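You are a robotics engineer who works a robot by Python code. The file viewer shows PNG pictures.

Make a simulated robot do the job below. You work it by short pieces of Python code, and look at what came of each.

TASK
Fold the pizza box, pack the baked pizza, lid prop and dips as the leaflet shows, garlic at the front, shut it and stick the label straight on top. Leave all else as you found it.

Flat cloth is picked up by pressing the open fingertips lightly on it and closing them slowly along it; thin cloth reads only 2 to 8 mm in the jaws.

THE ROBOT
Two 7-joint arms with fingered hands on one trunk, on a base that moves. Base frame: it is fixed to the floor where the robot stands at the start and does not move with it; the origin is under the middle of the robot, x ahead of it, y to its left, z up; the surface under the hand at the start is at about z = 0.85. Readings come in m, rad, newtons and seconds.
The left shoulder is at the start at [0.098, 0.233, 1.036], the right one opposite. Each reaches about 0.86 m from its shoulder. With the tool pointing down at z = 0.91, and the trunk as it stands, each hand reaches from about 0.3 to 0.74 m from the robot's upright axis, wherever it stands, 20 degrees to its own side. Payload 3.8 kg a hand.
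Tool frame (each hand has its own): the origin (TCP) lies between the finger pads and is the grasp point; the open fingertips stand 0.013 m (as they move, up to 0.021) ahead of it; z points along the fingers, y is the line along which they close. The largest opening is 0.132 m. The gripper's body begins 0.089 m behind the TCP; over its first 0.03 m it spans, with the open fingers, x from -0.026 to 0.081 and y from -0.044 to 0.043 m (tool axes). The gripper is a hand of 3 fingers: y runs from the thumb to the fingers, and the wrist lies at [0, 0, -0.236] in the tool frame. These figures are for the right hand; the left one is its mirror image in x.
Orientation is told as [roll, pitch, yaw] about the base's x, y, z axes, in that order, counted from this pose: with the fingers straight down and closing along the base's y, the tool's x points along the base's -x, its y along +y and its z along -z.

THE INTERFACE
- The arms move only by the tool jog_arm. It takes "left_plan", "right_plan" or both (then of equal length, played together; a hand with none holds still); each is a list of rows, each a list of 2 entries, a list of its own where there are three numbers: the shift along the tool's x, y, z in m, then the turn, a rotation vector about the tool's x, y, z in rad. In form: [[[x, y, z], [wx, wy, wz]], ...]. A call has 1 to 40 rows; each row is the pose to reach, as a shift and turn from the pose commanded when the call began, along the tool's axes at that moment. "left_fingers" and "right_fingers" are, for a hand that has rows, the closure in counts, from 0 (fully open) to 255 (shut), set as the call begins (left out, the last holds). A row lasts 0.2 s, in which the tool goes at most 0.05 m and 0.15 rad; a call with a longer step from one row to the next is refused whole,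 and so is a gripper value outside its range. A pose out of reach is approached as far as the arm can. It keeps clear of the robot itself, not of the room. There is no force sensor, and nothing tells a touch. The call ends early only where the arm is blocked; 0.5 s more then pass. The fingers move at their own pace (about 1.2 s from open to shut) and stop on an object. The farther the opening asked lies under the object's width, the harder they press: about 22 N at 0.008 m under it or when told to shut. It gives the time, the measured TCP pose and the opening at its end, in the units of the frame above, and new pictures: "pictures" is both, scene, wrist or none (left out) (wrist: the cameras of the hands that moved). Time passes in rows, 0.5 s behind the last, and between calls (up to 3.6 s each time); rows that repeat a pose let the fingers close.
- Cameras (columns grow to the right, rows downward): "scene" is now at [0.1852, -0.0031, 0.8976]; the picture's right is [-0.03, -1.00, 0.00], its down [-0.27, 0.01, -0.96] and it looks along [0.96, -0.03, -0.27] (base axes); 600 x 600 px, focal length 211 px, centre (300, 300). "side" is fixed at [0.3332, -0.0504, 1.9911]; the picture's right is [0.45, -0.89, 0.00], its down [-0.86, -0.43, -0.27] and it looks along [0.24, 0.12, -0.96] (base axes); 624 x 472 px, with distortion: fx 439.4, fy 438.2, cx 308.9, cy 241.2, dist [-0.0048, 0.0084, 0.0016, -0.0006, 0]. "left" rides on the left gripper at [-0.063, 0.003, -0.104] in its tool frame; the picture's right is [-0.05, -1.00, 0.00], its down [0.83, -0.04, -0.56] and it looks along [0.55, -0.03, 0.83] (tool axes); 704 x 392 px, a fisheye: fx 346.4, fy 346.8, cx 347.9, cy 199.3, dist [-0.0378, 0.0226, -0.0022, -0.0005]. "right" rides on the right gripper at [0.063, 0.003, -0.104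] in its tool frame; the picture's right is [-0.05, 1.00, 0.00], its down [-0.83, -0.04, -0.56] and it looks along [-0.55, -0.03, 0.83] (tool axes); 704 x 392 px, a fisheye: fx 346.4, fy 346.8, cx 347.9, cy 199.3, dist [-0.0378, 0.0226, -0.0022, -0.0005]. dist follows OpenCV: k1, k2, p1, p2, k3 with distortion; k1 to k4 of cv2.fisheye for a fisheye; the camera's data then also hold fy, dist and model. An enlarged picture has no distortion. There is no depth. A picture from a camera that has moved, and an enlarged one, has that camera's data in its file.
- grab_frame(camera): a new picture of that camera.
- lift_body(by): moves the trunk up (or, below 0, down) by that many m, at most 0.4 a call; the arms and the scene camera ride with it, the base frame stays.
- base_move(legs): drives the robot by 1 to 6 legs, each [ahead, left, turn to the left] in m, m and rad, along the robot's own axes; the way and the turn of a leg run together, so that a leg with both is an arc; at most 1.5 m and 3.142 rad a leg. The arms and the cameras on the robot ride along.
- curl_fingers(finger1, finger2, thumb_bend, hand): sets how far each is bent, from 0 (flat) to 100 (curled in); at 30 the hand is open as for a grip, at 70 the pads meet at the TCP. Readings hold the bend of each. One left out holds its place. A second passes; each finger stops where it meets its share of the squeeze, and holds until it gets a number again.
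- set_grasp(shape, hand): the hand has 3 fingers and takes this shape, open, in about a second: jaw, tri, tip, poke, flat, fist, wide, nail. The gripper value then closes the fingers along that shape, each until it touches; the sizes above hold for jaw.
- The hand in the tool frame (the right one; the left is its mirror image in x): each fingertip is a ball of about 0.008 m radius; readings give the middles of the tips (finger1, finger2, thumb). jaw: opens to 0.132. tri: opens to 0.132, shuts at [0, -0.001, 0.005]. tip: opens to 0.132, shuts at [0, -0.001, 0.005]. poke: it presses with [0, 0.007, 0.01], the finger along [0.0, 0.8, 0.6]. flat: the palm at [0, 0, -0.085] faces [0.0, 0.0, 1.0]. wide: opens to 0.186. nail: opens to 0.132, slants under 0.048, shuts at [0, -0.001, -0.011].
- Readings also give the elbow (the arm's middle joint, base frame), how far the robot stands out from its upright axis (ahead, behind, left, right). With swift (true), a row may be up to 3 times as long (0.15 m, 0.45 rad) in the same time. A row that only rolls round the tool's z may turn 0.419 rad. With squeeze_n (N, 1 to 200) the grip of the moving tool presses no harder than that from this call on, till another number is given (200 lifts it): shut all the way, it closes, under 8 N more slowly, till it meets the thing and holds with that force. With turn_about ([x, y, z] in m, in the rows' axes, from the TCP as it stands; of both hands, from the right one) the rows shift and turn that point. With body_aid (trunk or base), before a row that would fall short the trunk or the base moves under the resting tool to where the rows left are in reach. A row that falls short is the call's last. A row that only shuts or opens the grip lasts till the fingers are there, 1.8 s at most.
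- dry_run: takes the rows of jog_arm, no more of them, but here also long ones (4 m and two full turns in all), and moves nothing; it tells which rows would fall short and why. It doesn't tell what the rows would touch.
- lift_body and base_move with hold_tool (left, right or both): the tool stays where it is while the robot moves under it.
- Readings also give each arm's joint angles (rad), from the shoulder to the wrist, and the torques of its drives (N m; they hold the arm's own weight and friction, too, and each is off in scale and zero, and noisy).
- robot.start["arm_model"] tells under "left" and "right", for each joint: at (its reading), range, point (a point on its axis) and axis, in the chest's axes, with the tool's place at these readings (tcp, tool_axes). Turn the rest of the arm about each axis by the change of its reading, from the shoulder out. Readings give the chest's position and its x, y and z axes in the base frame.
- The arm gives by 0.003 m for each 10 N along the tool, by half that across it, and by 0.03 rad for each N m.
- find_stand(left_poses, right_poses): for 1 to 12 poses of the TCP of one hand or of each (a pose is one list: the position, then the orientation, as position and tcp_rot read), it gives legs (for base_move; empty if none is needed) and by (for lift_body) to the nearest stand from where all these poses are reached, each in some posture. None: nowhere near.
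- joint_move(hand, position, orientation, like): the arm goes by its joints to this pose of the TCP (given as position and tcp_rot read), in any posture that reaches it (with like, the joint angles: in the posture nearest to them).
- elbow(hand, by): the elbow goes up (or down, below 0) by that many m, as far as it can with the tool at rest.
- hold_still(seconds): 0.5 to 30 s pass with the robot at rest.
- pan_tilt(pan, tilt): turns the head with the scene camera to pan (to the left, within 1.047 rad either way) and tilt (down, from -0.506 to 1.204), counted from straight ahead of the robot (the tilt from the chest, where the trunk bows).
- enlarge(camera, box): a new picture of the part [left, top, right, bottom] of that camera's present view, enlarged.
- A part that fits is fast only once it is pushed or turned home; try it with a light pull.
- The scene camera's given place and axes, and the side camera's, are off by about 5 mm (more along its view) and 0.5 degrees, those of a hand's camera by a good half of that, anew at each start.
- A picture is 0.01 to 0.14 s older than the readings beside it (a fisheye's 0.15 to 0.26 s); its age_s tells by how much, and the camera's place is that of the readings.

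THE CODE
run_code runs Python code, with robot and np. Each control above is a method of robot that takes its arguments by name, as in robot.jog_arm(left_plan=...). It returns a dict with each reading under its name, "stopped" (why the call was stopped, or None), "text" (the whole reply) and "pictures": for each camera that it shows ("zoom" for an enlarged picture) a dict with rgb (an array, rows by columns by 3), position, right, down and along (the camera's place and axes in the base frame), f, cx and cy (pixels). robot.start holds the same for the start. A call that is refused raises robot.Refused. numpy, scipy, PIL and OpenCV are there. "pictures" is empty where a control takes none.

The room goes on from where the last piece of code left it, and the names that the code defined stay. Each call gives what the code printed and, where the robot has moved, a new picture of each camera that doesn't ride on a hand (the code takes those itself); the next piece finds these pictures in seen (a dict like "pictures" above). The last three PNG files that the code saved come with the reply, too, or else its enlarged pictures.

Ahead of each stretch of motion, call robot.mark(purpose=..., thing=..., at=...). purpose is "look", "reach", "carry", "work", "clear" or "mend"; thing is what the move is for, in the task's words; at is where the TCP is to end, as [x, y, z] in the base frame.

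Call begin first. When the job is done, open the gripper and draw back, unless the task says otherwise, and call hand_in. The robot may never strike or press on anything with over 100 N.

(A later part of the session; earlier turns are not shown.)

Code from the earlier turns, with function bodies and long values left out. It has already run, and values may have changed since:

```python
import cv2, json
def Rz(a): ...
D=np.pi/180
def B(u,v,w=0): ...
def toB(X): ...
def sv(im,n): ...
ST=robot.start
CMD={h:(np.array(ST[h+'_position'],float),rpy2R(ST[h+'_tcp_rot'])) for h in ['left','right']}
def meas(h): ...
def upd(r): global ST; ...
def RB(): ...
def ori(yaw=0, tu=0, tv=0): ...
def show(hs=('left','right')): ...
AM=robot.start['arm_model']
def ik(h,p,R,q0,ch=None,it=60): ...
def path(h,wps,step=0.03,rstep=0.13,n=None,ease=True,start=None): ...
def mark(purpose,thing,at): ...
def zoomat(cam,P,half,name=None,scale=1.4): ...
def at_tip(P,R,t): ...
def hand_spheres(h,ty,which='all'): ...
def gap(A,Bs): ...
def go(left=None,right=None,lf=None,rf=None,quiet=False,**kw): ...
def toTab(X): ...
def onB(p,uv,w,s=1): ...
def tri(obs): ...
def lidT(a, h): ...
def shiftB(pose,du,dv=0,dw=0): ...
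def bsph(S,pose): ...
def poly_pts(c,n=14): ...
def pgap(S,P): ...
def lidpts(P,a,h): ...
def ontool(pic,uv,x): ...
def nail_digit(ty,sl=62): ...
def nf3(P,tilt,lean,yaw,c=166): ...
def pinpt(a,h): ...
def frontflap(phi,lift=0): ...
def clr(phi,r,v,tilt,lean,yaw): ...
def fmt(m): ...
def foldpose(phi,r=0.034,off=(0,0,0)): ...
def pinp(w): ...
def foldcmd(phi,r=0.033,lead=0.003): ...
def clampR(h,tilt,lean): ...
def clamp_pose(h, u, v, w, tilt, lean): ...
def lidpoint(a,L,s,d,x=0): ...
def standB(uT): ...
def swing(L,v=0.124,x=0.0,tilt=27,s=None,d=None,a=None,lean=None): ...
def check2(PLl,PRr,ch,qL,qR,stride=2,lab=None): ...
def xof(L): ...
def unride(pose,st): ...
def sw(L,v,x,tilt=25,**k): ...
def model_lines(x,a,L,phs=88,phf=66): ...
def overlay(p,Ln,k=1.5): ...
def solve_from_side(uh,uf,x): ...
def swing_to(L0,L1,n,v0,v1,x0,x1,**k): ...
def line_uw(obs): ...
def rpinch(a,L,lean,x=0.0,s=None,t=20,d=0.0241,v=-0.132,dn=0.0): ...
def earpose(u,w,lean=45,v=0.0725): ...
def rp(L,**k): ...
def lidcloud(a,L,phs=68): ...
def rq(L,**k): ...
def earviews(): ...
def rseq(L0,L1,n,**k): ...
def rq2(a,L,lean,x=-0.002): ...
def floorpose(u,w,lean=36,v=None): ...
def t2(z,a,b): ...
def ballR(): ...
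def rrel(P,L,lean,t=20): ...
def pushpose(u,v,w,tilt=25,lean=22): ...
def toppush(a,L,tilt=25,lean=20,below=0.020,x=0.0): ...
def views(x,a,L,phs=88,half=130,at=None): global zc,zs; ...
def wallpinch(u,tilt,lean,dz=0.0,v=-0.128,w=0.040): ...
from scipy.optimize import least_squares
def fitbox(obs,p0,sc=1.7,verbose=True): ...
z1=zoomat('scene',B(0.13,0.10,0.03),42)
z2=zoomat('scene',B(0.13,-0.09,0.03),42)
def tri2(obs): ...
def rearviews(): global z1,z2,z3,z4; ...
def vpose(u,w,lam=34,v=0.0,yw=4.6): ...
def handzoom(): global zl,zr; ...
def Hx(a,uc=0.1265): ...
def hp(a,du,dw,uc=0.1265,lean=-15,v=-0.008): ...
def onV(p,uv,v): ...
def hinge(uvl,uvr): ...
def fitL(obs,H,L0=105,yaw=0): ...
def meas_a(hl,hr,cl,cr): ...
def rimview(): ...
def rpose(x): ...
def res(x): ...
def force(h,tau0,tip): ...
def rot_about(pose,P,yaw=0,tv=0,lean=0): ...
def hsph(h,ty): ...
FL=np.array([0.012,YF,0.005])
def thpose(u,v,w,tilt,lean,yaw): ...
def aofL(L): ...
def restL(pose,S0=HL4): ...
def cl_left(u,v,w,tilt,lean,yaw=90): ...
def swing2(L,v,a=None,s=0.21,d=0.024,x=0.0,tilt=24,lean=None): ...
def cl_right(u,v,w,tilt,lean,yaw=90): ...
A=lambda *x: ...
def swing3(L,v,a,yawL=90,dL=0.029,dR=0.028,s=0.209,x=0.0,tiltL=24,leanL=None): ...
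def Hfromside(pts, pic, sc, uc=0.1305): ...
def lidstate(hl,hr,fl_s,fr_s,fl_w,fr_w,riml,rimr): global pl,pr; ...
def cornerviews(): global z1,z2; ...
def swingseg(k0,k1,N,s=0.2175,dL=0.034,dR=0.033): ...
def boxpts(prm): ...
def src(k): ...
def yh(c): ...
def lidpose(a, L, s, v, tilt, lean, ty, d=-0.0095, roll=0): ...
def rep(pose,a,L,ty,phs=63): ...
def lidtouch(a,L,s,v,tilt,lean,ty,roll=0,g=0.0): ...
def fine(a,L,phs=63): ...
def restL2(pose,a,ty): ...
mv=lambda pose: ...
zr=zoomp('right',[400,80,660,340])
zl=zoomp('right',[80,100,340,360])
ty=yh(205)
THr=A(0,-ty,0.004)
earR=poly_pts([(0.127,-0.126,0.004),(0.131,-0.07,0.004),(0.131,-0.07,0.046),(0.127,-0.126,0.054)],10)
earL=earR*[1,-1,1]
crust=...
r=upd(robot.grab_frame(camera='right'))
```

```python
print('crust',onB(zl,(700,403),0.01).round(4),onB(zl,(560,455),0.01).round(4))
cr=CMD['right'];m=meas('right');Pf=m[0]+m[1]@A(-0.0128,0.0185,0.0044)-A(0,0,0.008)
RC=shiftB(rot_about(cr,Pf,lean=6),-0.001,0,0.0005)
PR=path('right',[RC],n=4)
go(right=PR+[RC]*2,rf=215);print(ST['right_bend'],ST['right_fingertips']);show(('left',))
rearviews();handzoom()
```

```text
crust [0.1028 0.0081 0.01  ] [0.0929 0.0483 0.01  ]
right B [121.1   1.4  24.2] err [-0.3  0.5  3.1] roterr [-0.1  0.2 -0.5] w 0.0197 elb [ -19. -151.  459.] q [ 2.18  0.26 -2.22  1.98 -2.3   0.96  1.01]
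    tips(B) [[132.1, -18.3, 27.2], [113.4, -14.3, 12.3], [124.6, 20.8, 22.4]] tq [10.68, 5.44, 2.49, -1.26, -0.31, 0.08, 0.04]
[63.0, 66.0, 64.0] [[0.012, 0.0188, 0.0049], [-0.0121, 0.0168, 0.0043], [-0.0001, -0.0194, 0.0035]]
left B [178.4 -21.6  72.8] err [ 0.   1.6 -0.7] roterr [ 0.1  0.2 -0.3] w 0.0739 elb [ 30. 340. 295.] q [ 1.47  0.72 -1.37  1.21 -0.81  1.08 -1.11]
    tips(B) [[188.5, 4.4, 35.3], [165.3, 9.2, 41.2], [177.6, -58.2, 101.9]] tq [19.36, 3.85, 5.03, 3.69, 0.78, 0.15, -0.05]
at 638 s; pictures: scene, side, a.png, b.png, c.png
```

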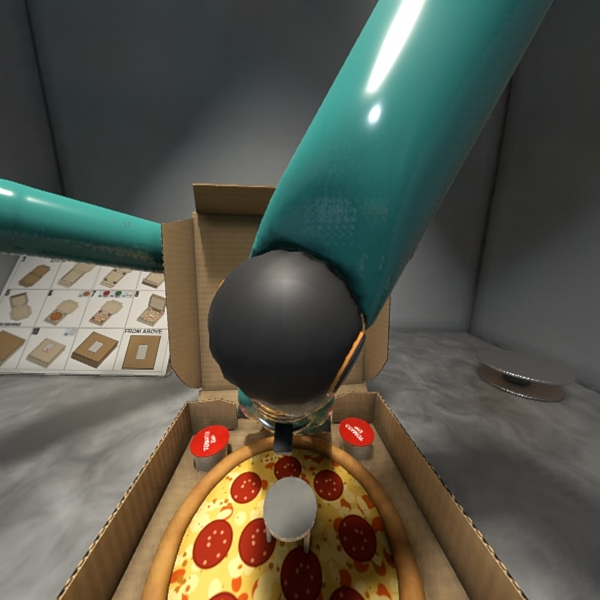

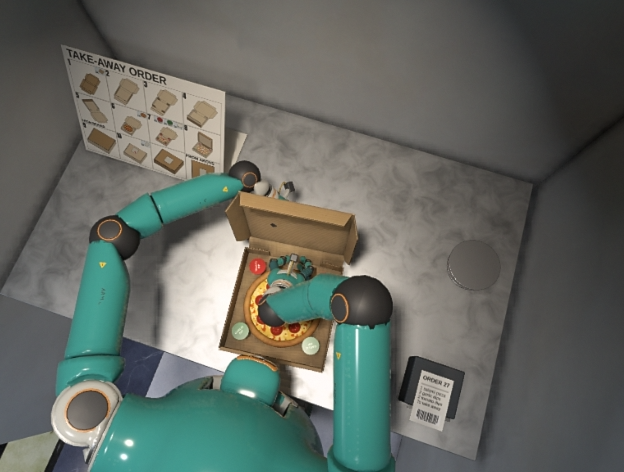

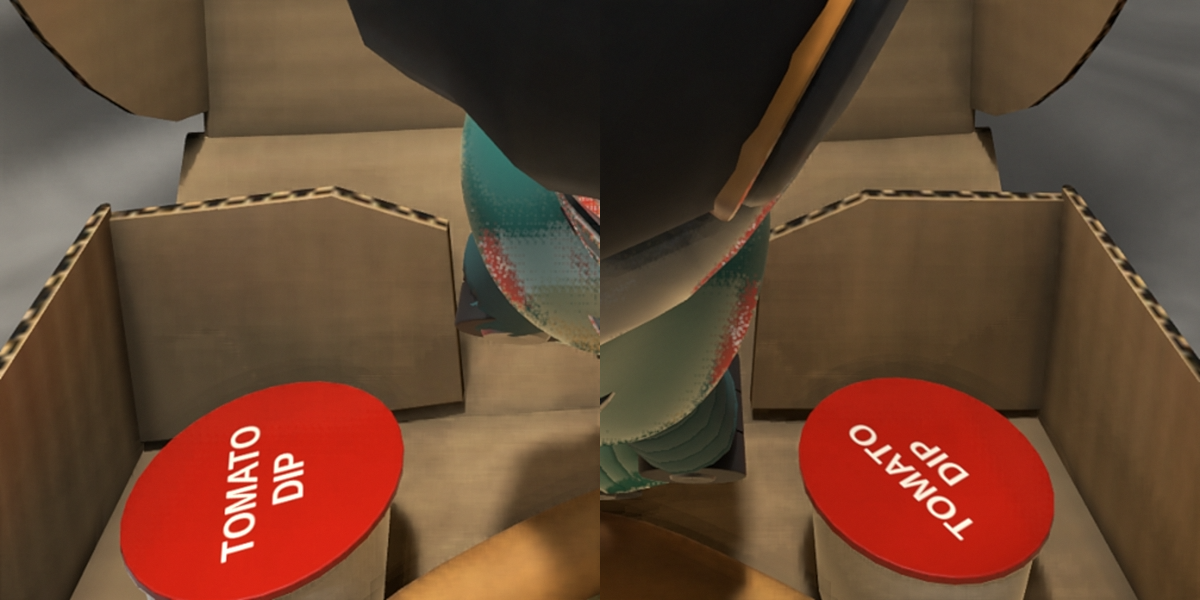

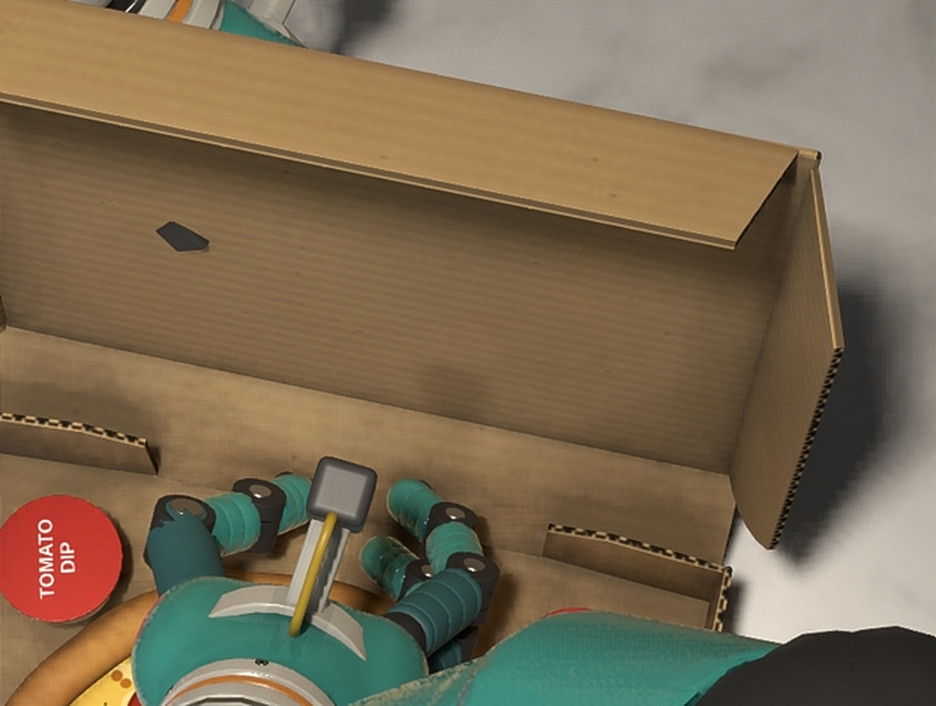

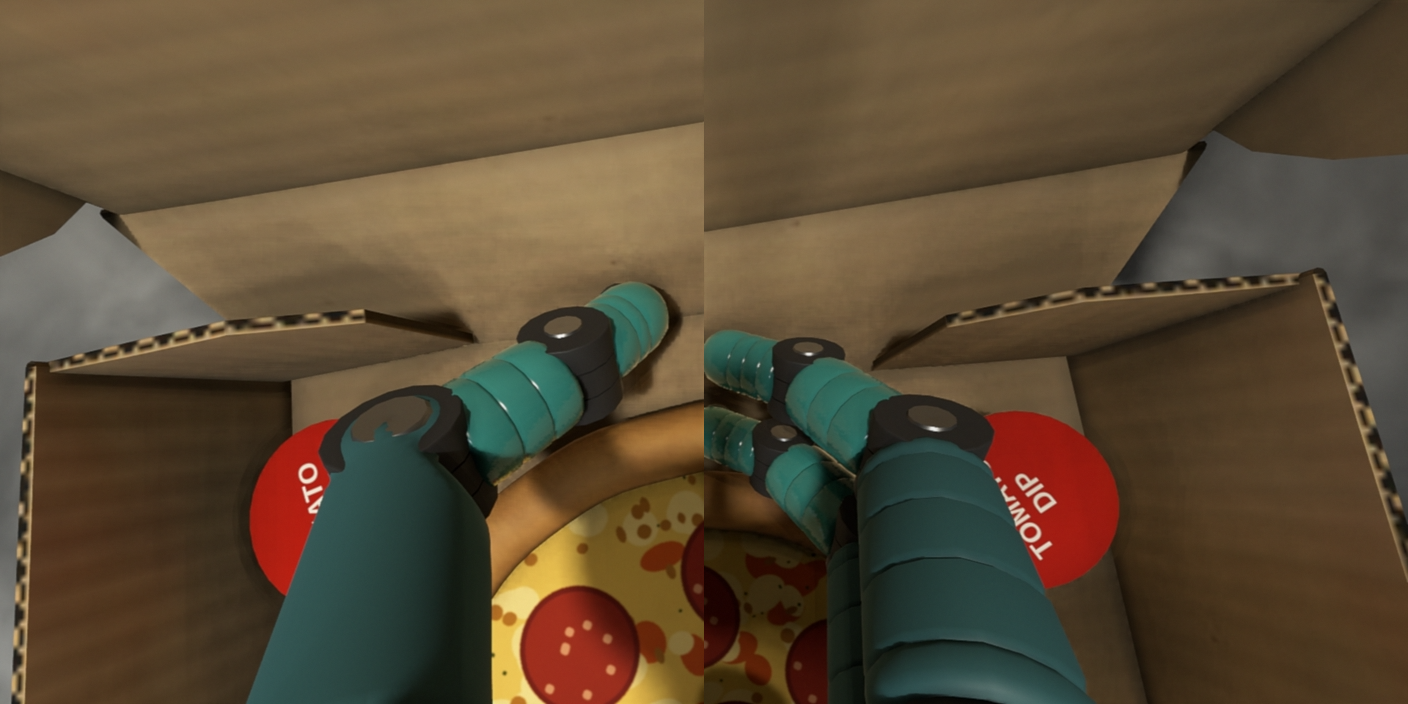

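```python
print('crust',onB(zl,(700,401),0.01).round(4),onB(zl,(600,428),0.01).round(4),'inner',onB(zl,(700,470),0.015).round(4))
print('crease',onB(zl,(690,315),0.003).round(4),onB(zl,(291,380),0.003).round(4),onB(zr,(366,357),0.003).round(4))
crustS=np.array([[0.001+0.0915*np.cos(t),0.0915*np.sin(t),0.012,0.0105] for t in np.linspace(-1,1,80)])
dipS=np.array([[0.090+0.019*np.cos(t),sg*0.097+0.019*np.sin(t),0.029,0.002] for t in np.linspace(0,6.28,30) for sg in (1,-1)])
def rfin(u,v,w,yaw,lean,tv,ty): return at_tip(B(u,v,w),RB()@Rz(yaw*D)@RB().T@ori(180,lean,tv),[0,-ty,0.004])
lc=lidcloud(90,90)
for c in (215,185):
  ty=yh(c)
  for yw,ln,tv in ((-13,31,-20),(-10,34,-26),(-5,36,-30),(-10,36,-32),(0,38,-35)):
    P=rfin(0.1200,0.014,0.011,yw,ln,tv,ty);S=bsph(hsph('right',ty),P);Sf=bsph(hand_spheres('right',ty,'fingers'),P);q,e,pts=ik('right',*P,ST['right_joint angles'])
    print(c,yw,ln,tv,[toB(P[0]+P[1]@np.array(t)).round(3) for t in ([0.012,ty,0.005],[-0.012,ty,0.005],[0.063,0,-0.104])],'ears %.1f crust %.1f dips %.1f back %.1f lid %.1f'%(pgap(S,np.r_[earR,earL])*1e3,gap(S,crustS)*1e3,gap(S,dipS)*1e3,pgap(Sf,lc['back'])*1e3,pgap(S,lc['lid'])*1e3),q.round(1),toTab(pts[3]).round(2))
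print(np.array(AM['right']['range']).round(2).tolist())
```

```text
crust [0.1057 0.0073 0.01  ] [0.1015 0.035  0.01  ] inner [0.0884 0.0086 0.015 ]
crease [0.1304 0.0084 0.003 ] [0.1256 0.1308 0.003 ] [ 0.1278 -0.1286  0.003 ]
215 -13 31 -20 [array([ 0.123, -0.02 ,  0.029]), array([ 0.102, -0.02 ,  0.017]), array([0.124, 0.039, 0.135])] ears 10.3 crust -7.9 dips 9.5 back -5.1 lid -14.3 [ 2.2  0.  -2.2  1.6 -1.5  1.1  0.4] [-0.07 -0.01  0.45]
215 -10 34 -26 [array([ 0.125, -0.018,  0.032]), array([ 0.104, -0.02 ,  0.02 ]), array([0.119, 0.053, 0.131])] ears 12.9 crust -4.2 dips 6.8 back -6.2 lid -8.4 [ 2.2 -0.  -2.2  1.6 -1.5  1.1  0.4] [-0.08  0.01  0.44]
215 -5 36 -30 [array([ 0.128, -0.015,  0.035]), array([ 0.108, -0.021,  0.023]), array([0.112, 0.061, 0.128])] ears 17.8 crust -1.1 dips 6.8 back -8.4 lid -1.4 [ 2.3 -0.1 -2.2  1.6 -1.6  1.1  0.3] [-0.09  0.02  0.44]
215 -10 36 -32 [array([ 0.125, -0.015,  0.036]), array([ 0.105, -0.019,  0.024]), array([0.116, 0.066, 0.126])] ears 13.2 crust -2.0 dips 3.8 back -6.8 lid -6.3 [ 2.2 -0.1 -2.2  1.5 -1.5  1.2  0.3] [-0.09  0.03  0.43]
215 0 38 -35 [array([ 0.13 , -0.012,  0.037]), array([ 0.111, -0.021,  0.025]), array([0.103, 0.07 , 0.123])] ears 23.1 crust -5.9 dips 5.3 back -8.2 lid -1.6 [ 2.3 -0.1 -2.3  1.6 -1.6  1.1  0.3] [-0.1   0.03  0.44]
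185 -13 31 -20 [array([ 0.12 , -0.034,  0.034]), array([ 0.099, -0.034,  0.022]), array([0.123, 0.032, 0.137])] ears 12.7 crust -4.5 dips 11.4 back -2.1 lid -12.5 [ 2.2  0.1 -2.2  1.6 -1.5  1.1  0.4] [-0.07 -0.01  0.45]
185 -10 34 -26 [array([ 0.123, -0.032,  0.039]), array([ 0.102, -0.034,  0.027]), array([0.117, 0.046, 0.135])] ears 15.0 crust 1.1 dips 8.6 back -4.5 lid -7.4 [ 2.3 -0.  -2.2  1.6 -1.5  1.1  0.4] [-0.08  0.01  0.45]
185 -5 36 -30 [array([ 0.127, -0.029,  0.043]), array([ 0.107, -0.034,  0.03 ]), array([0.111, 0.055, 0.132])] ears 19.7 crust -1.2 dips 8.6 back -8.1 lid -2.1 [ 2.3 -0.1 -2.2  1.6 -1.6  1.1  0.3] [-0.09  0.02  0.45]
185 -10 36 -32 [array([ 0.123, -0.028,  0.044]), array([ 0.103, -0.032,  0.032]), array([0.115, 0.059, 0.13 ])] ears 15.2 crust 0.6 dips 6.3 back -4.7 lid -4.8 [ 2.2 -0.1 -2.2  1.5 -1.5  1.2  0.3] [-0.09  0.02  0.43]
185 0 38 -35 [array([ 0.13 , -0.025,  0.046]), array([ 0.111, -0.033,  0.034]), array([0.103, 0.064, 0.127])] ears 24.8 crust -5.6 dips 8.1 back -7.5 lid -5.5 [ 2.3 -0.1 -2.3  1.7 -1.6  1.1  0.3] [-0.1   0.03  0.44]
[[-1.15, 2.97], [-0.4, 2.57], [-2.57, 2.57], [0.03, 2.51], [-2.86, 2.86], [-2.01, 2.01], [-3.0, 3.0]]
at 638 s; pictures: none, as the robot has not moved
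```

```python
best=[]
for c in (160,172,185):
  ty=yh(c);Hs_=hsph('right',ty);Hf_=hand_spheres('right',ty,'fingers')
  for yw in (-10,-13,-16,-19):
    for ln in (28,31,34,37):
      for tv in (-22,-26,-30,-34):
        P=rfin(0.1200,0.012,0.011,yw,ln,tv,ty);S=bsph(Hs_,P);Sf=bsph(Hf_,P)
        g=[pgap(S,np.r_[earR,earL])*1e3,gap(S,crustS)*1e3,gap(S,dipS)*1e3,(0.128-(Sf[:,0]+Sf[:,3]).max())*1e3,(0.128-(S[:,0]+S[:,3])[S[:,2]>0.09].max())*1e3]
        best.append((min(g[0],g[1],g[2],g[3]+1,(g[4]+14)/2),c,yw,ln,tv,np.round(g,1)))
best.sort(key=lambda x:-x[0])
for b in best[:8]: print(b)
```

```text
(2.7742762001490457, 160, -19, 37, -30, array([11.9,  2.8,  9.1,  6. , -6.5]))
(2.760312366625838, 172, -19, 37, -30, array([10.7,  2.8,  7.8,  4.2, -7.4]))
(2.6405559232227303, 160, -16, 34, -26, array([13.7,  2.6, 11.4,  3.6, -8.7]))
(2.2884516950302043, 160, -19, 37, -34, array([10.7,  2.8,  7. ,  5.1, -9.4]))
(2.1469531842156235, 160, -19, 37, -26, array([13.2,  2.1, 10.4,  6.8, -3.6]))
(1.98383530926382, 160, -19, 34, -26, array([ 11.5,   2.5,  11.2,   6.6, -10. ]))
(1.8693000869554552, 172, -19, 37, -34, array([  9.7,   2.8,   5.8,   3.4, -10.3]))
(1.8229171388611, 160, -16, 37, -26, array([15.5,  1.8, 10.9,  3.9, -2.1]))
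at 638 s; pictures: none, as the robot has not moved
```

```python
m=meas('right');cr=CMD['right'];f2=A(-0.0121,0.0168,0.0043);th=A(-0.0001,-0.0194,0.0035);Pf=m[0]+m[1]@f2
def res(x):
    e=rot_about(m,Pf,yaw=x[0],tv=x[1],lean=-3);t=toB(e[0]+e[1]@th);return [(t[0]-0.1203)*1e3,(t[2]-0.0095)*1e3]
s=least_squares(res,[5,-15]);print(s.x.round(1))
Mm=rot_about(m,Pf,yaw=s.x[0],tv=s.x[1],lean=-3);S=bsph(hsph('right',0.0185),Mm);print('crust %.1f dips %.1f'%(gap(S,crustS)*1e3,gap(S,dipS)*1e3),'now %.1f'%(gap(bsph(hsph('right',0.0185),m),crustS)*1e3),[toB(Mm[0]+Mm[1]@np.array(t)).round(4) for t in ST['right_fingertips']])
M=(Mm[0]+(cr[0]-m[0]),Mm[1]@m[1].T@cr[1])
print(ik('right',*M,ST['right_joint angles'])[0].round(2))
```

```text
[  7.5 -19.6]
crust -1.4 dips 7.3 now -3.5 [array([ 0.1326, -0.0109,  0.0267]), array([ 0.1134, -0.0143,  0.0123]), array([0.1203, 0.0231, 0.0095])]
[ 2.27  0.05 -2.27  1.84 -1.99  0.95  0.64]
at 638 s; pictures: none, as the robot has not moved
```

```python
PR=path('right',[M],n=7)
mark('work','floor of the pizza box, held down',M[0])
go(right=PR);show(('left',));print(ST['right_fingertips'])
rearviews();handzoom()
```

```text
right B [121.1   7.1  22.4] err [1.6 2.3 7.7] roterr [ 0.8 -0.4  0. ] w 0.0213 elb [-40. -92. 463.] q [ 2.27  0.08 -2.25  1.85 -2.    0.96  0.64]
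    tips(B) [[134.5, -9.1, 31.1], [116.2, -14.8, 16.4], [122.1, 23.0, 15.0]] tq [5.82, 4.16, -0.58, 1.08, 1.44, -0.79, -0.2]
left B [176.7 -22.8  71.6] err [-1.6  0.3 -1.9] roterr [ 0.1  0.2 -0.3] w 0.073 elb [ 32. 338. 298.] q [ 1.47  0.72 -1.37  1.2  -0.81  1.08 -1.11]
    tips(B) [[186.9, 3.2, 34.1], [164.4, 7.2, 39.6], [175.9, -59.4, 100.7]] tq [18.98, 5.04, 4.33, 3.3, 0.46, 0.26, -0.1]
[[0.012, 0.0188, 0.0049], [-0.0122, 0.0191, 0.0053], [-0.0002, -0.0172, 0.0034]]
at 640 s; pictures: scene, side, a.png, b.png, c.png
```

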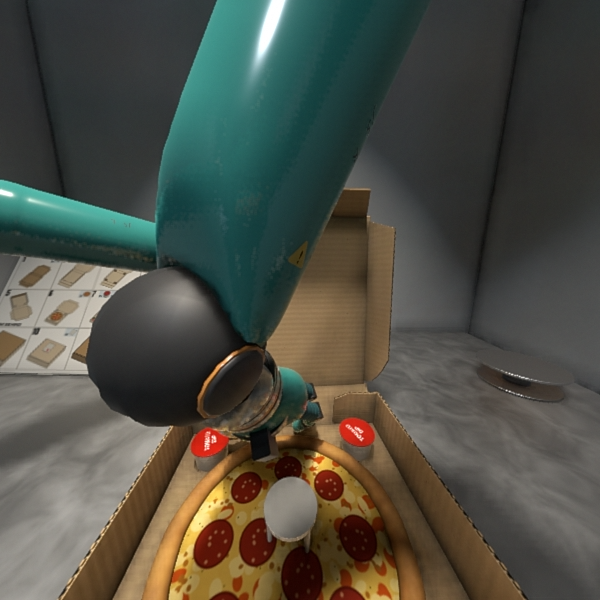

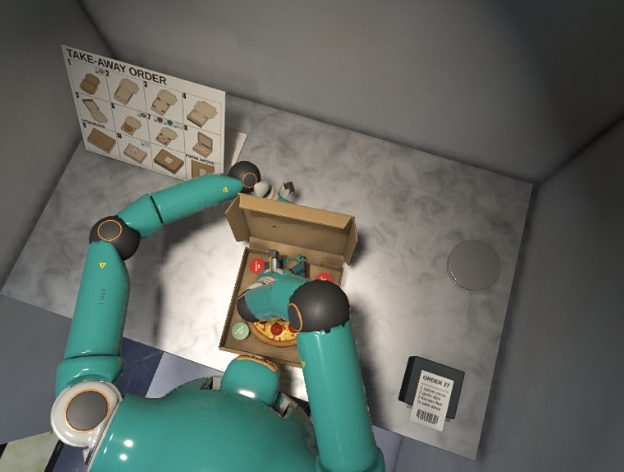

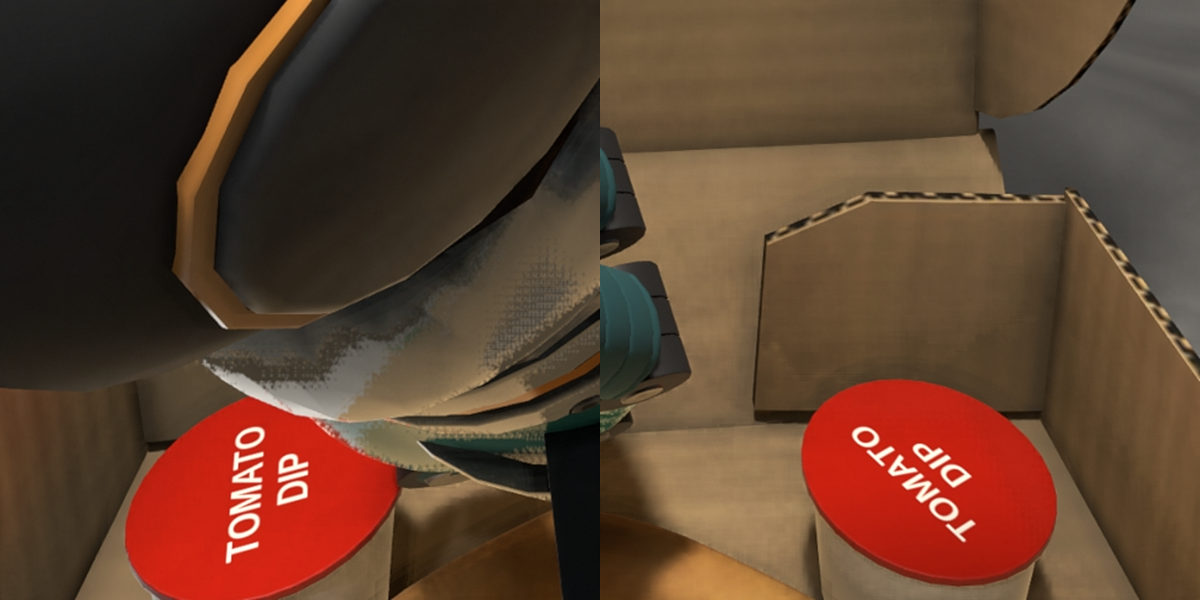

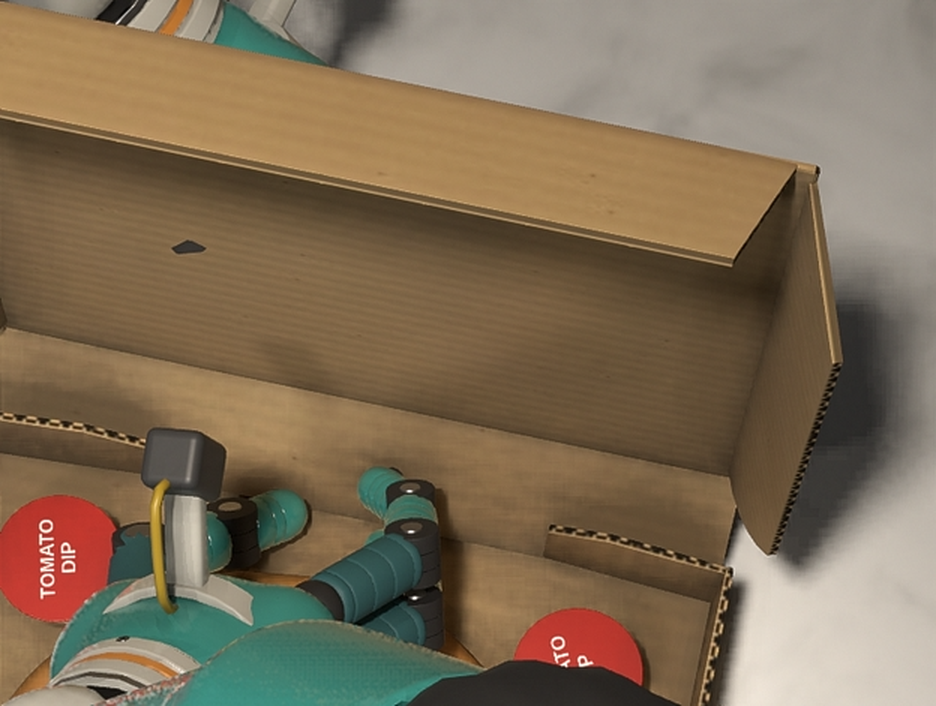

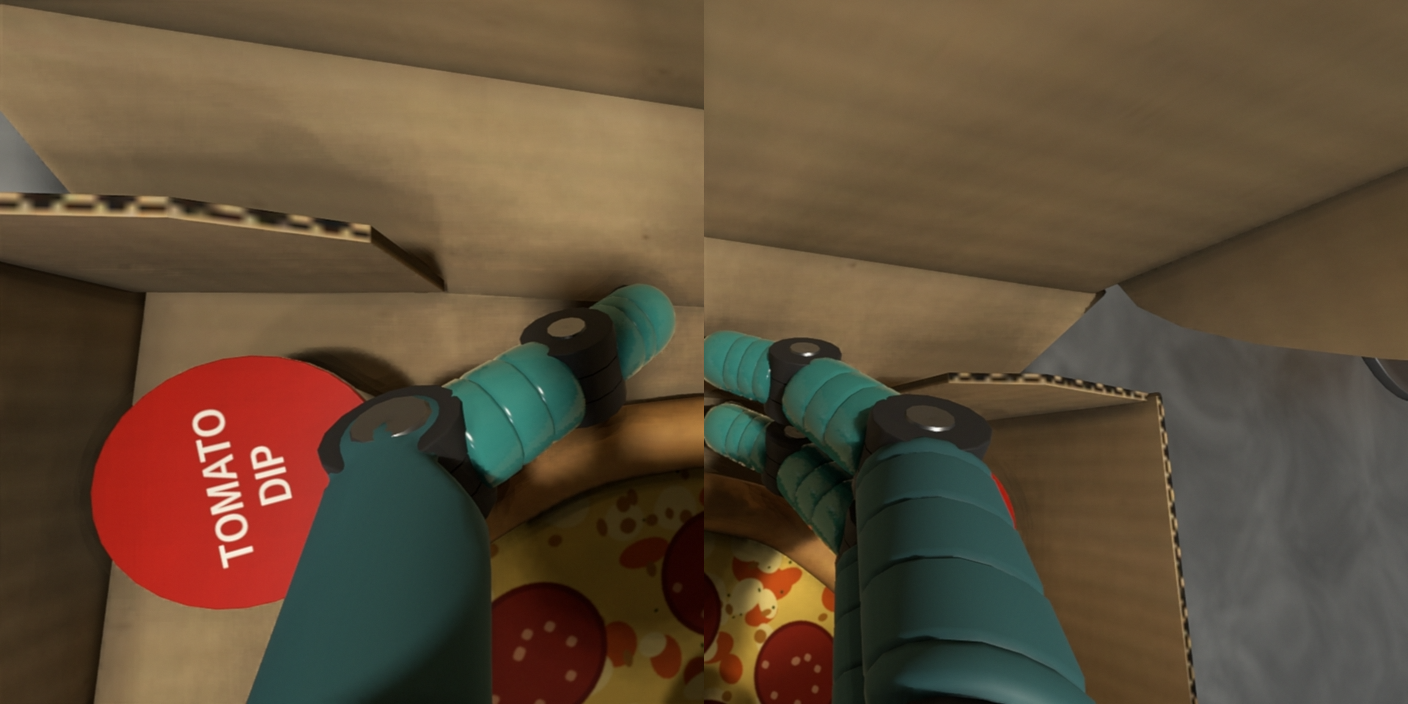

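```python
a_=zoomat('scene',B(0.10,0.055,0.025),26);b_=zoomat('side',B(0.105,0.05,0.02),26);c_=zoomat('right',B(0.105,0.055,0.02),80)
g=lambda p:np.clip(255*(p['rgb']/255.)**0.55*1.15,0,255).astype(np.uint8)
sv(cv2.resize(g(a_),None,fx=1.5,fy=1.5),'a.png');sv(cv2.resize(g(b_),None,fx=1.5,fy=1.5),'b.png');sv(cv2.resize(g(c_),None,fx=1.5,fy=1.5),'c.png')
S=bsph(hand_spheres('right',0.0172,'thumb'),meas('right'));print(S[[0,6,13,20]].round(4));print('dip centre',onB(zl,(235,482),0.031).round(4),onB(zl,(91,490),0.031).round(4),onB(zl,(250,355),0.031).round(4))
```

```text
[[0.0596 0.0475 0.078  0.0105]
 [0.0899 0.0584 0.0352 0.0105]
 [0.1071 0.0333 0.0224 0.009 ]
 [0.1209 0.0221 0.0121 0.008 ]]
dip centre [0.087  0.0942 0.031 ] [0.0861 0.1138 0.031 ] [0.1091 0.0941 0.031 ]
at 640 s; pictures: a.png, b.png, c.png
```

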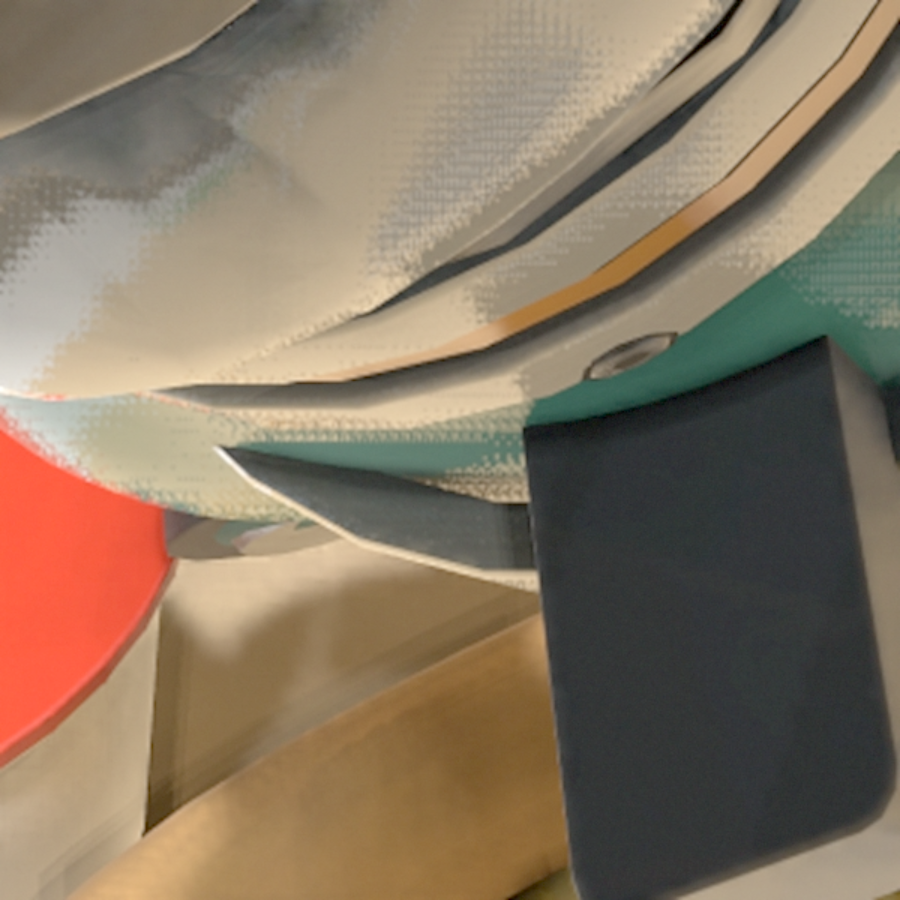

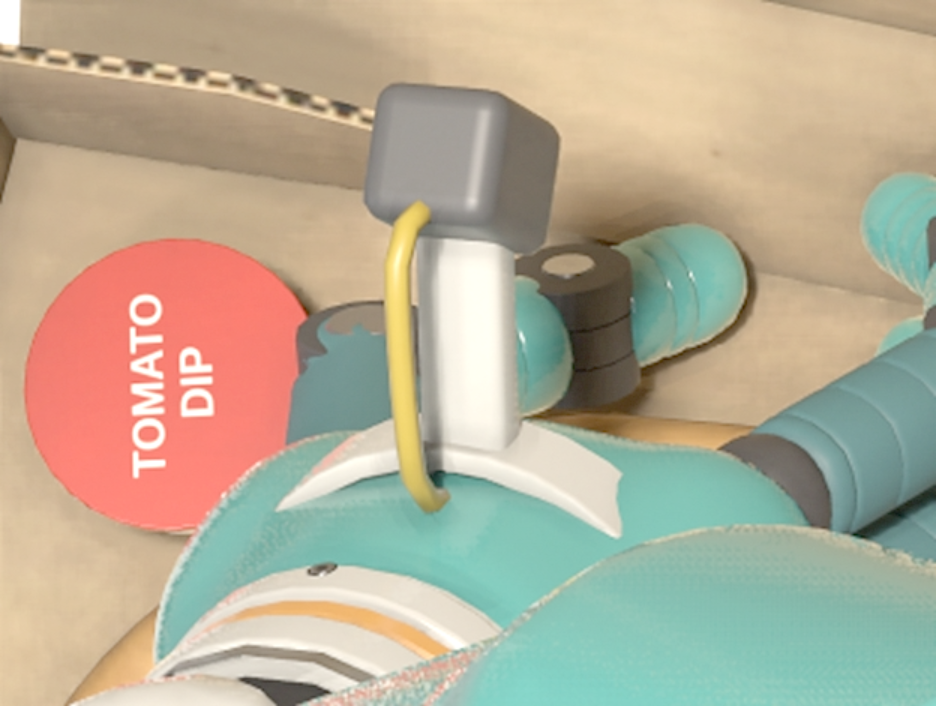

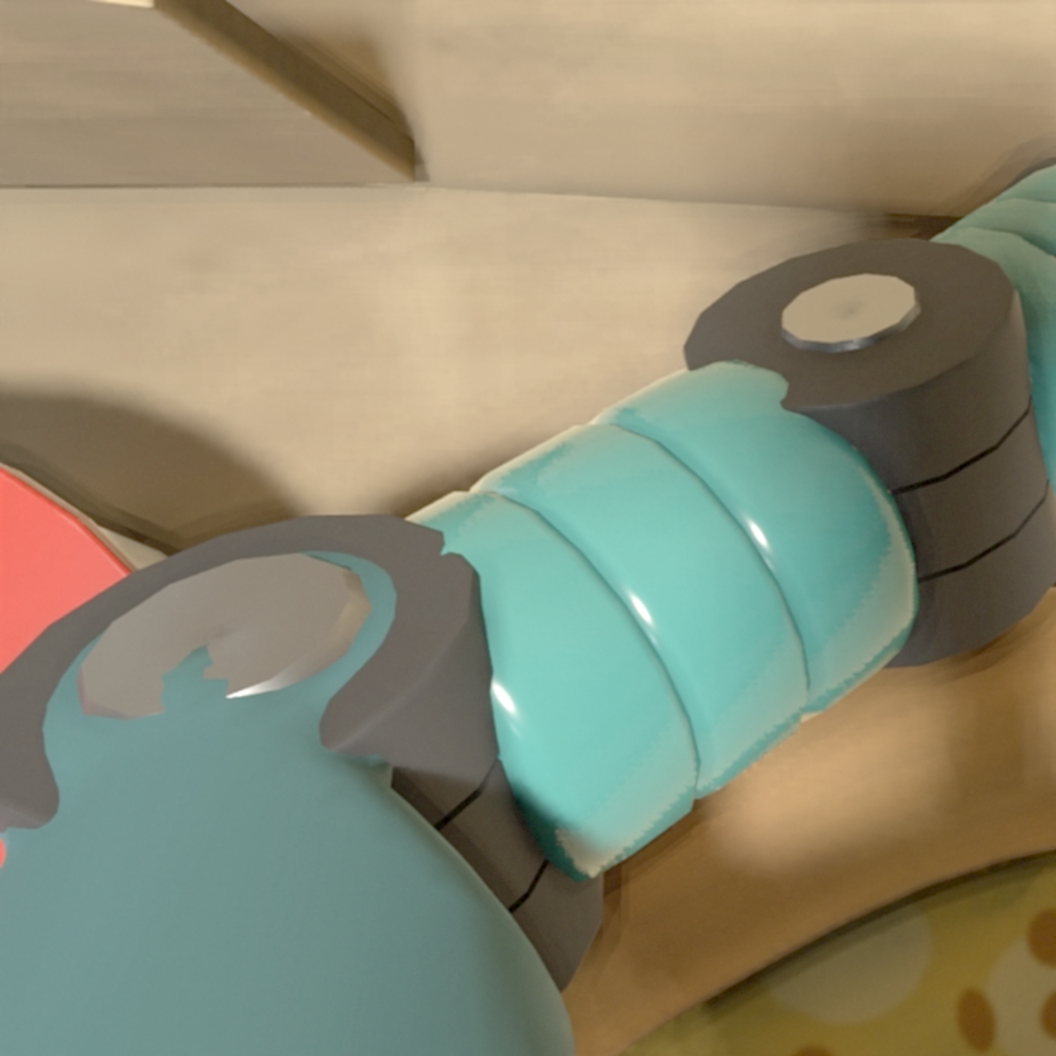

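```python
c=168;ty=yh(c)
Rc=CMD['right'][1];th2=A(0,-ty,0.004)
P0=at_tip(B(0.1203,0.0185,0.0075),Rc,th2)
PF=rfin(0.1200,0.0165,0.0075,-17,34,-25,ty)
S=bsph(hsph('right',ty),shiftB(PF,0,0,0.004));Sf=bsph(hand_spheres('right',ty,'fingers'),shiftB(PF,0,0,0.004));print('ears %.1f crust %.1f dips %.1f fingers %.1f'%(pgap(S,np.r_[earR,earL])*1e3,gap(S,crustS)*1e3,gap(S,dipS)*1e3,(0.128-(Sf[:,0]+Sf[:,3]).max())*1e3))
PR=path('right',[PF],n=8,start=P0)
print([round(gap(bsph(hsph('right',ty),shiftB(p,0,0,0.004)),crustS)*1e3,1) for p in PR])
go(right=PR,rf=c);show(('left',));print(ST['right_fingertips'])
rearviews();handzoom()
```

```text
ears 10.3 crust 0.2 dips 7.0 fingers 3.7
[-1.3, -0.4, 0.6, 1.5, 1.9, 0.8, 0.3, 0.2]
right B [111.   -2.2  31.1] err [0.8 5.8 7.7] roterr [ 1.3 -0.6  0.3] w 0.0466 elb [-42. -71. 444.] q [ 2.23  0.   -2.17  1.57 -1.49  1.18  0.4 ]
    tips(B) [[116.0, -31.5, 45.4], [95.1, -31.7, 33.6], [122.1, 25.4, 13.7]] tq [5.0, 4.89, -0.75, 0.31, 1.19, -0.22, -0.22]
left B [176.8 -22.9  71.8] err [-1.5  0.3 -1.7] roterr [ 0.1  0.1 -0.3] w 0.0737 elb [ 30. 338. 299.] q [ 1.47  0.72 -1.37  1.21 -0.81  1.08 -1.11]
    tips(B) [[187.1, 3.2, 34.3], [163.7, 8.6, 39.1], [176.0, -59.4, 100.9]] tq [19.2, 5.19, 4.94, 3.44, 0.52, 0.41, -0.04]
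[[0.0124, 0.0301, 0.0054], [-0.0116, 0.0311, 0.0052], [-0.0001, -0.0341, 0.0049]]
at 642 s; pictures: scene, side, a.png, b.png, c.png
```

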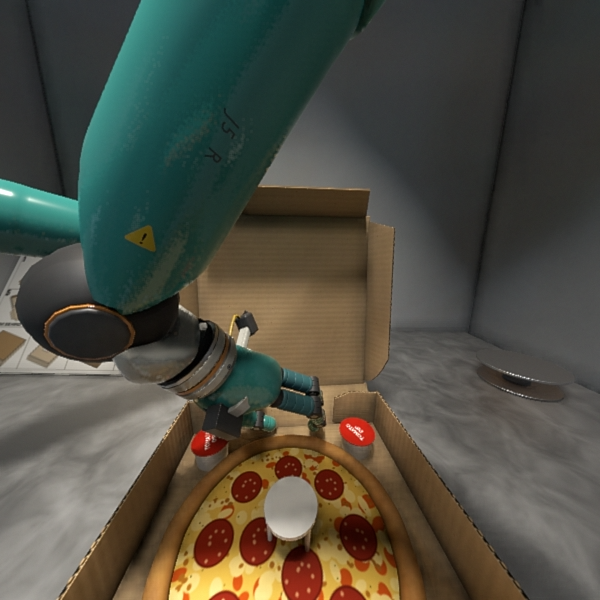

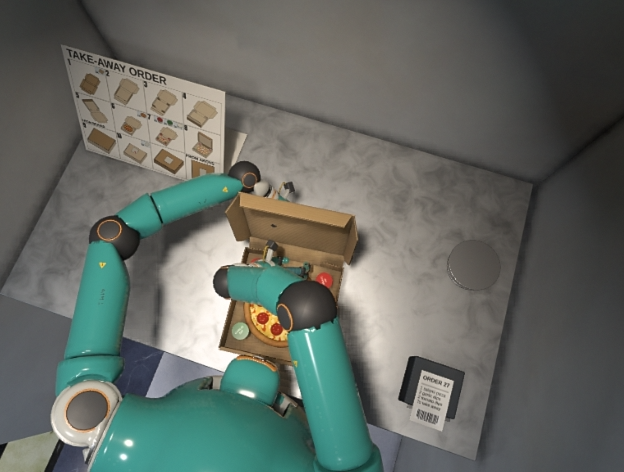

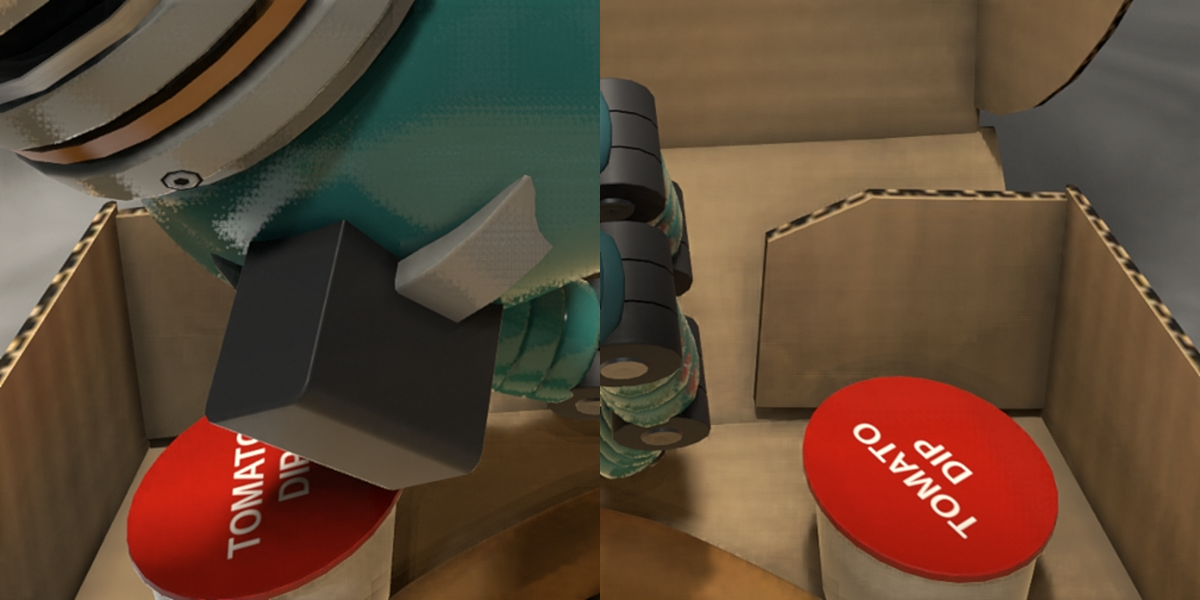

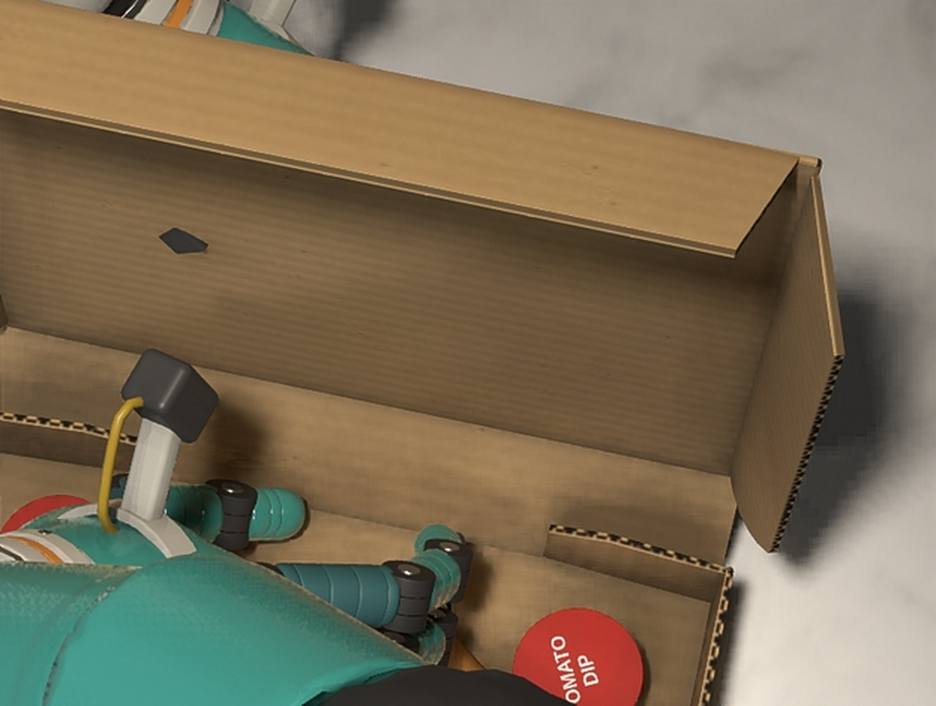

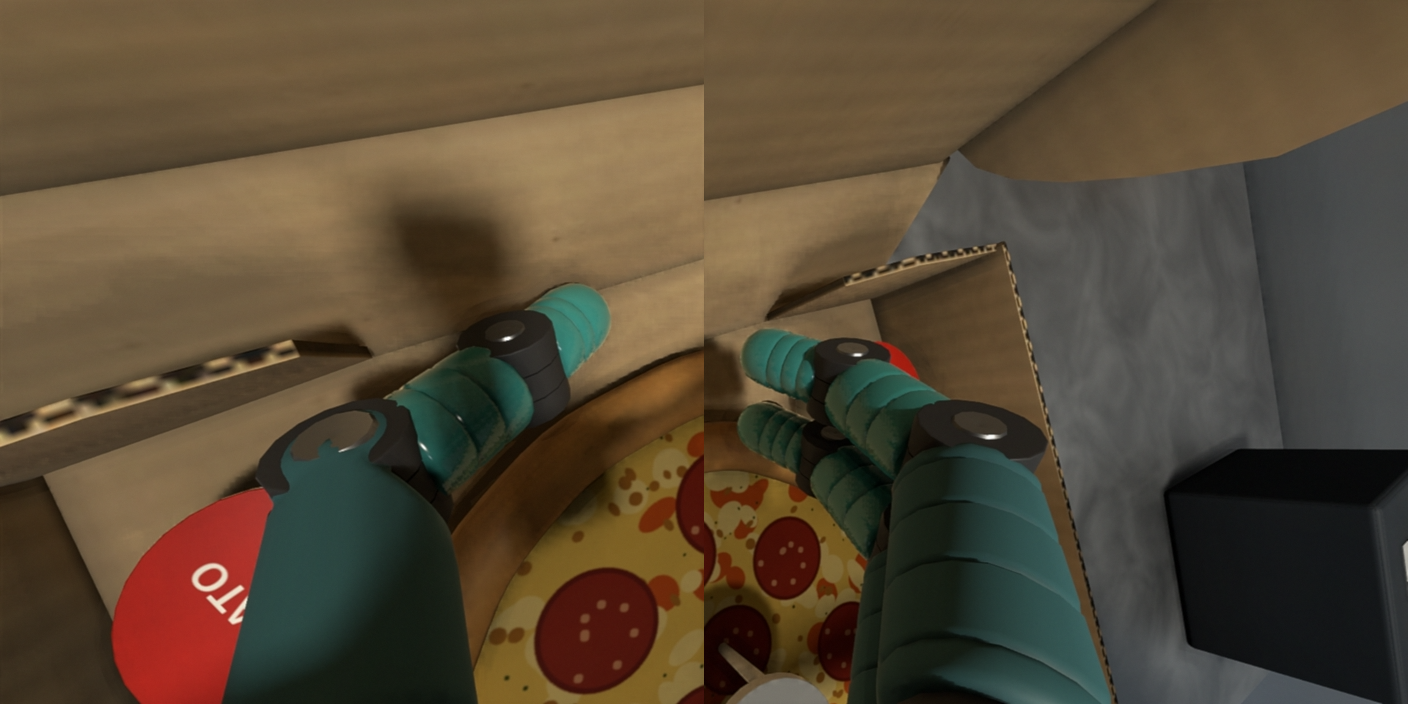

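```python
UC=0.129
PL=path('left',[hp(66,0.0025,-0.0052,UC,-15,0.009),hp(77,0.0015,-0.0055,UC,-16,0.010)],n=8);PR=path('right',[shiftB(CMD['right'],0.001,0.005,0.001)],n=4)
mark('work','back wall of the pizza box',PL[-1][0])
go(left=PL,right=PR);print(ST['right_fingertips'],force('left',[18.5,5.3,4.0,1.8,0.2,-0.05,-0.23],FL)[0])
rearviews();handzoom()
```

```text
left B [156.4 -21.6  81. ] err [ 0.8 -0.3 -0.5] roterr [-0.1 -0.4 -0.3] w 0.0736 elb [ 27. 353. 304.] q [ 1.47  0.77 -1.37  1.33 -0.82  1.04 -1.05]
    tips(B) [[166.8, 4.2, 43.4], [143.5, 9.9, 48.2], [155.3, -58.0, 110.2]] tq [17.17, 4.59, 4.2, 5.28, 0.9, 1.29, 0.07]
right B [110.2   1.1  29.5] err [-1.   4.1  5.1] roterr [0.7 0.1 0.4] w 0.0444 elb [-41. -72. 436.] q [ 2.22 -0.01 -2.17  1.54 -1.48  1.2   0.38]
    tips(B) [[115.4, -28.0, 44.1], [94.4, -28.4, 32.5], [118.5, 25.3, 15.4]] tq [9.46, 7.95, -0.53, -2.48, -0.69, -0.11, 0.02]
[[0.0124, 0.0301, 0.0054], [-0.0116, 0.0311, 0.0052], [-0.0003, -0.0291, 0.0026]] [-6.9  1.1  1.9]
at 644 s; pictures: scene, side, a.png, b.png, c.png
```

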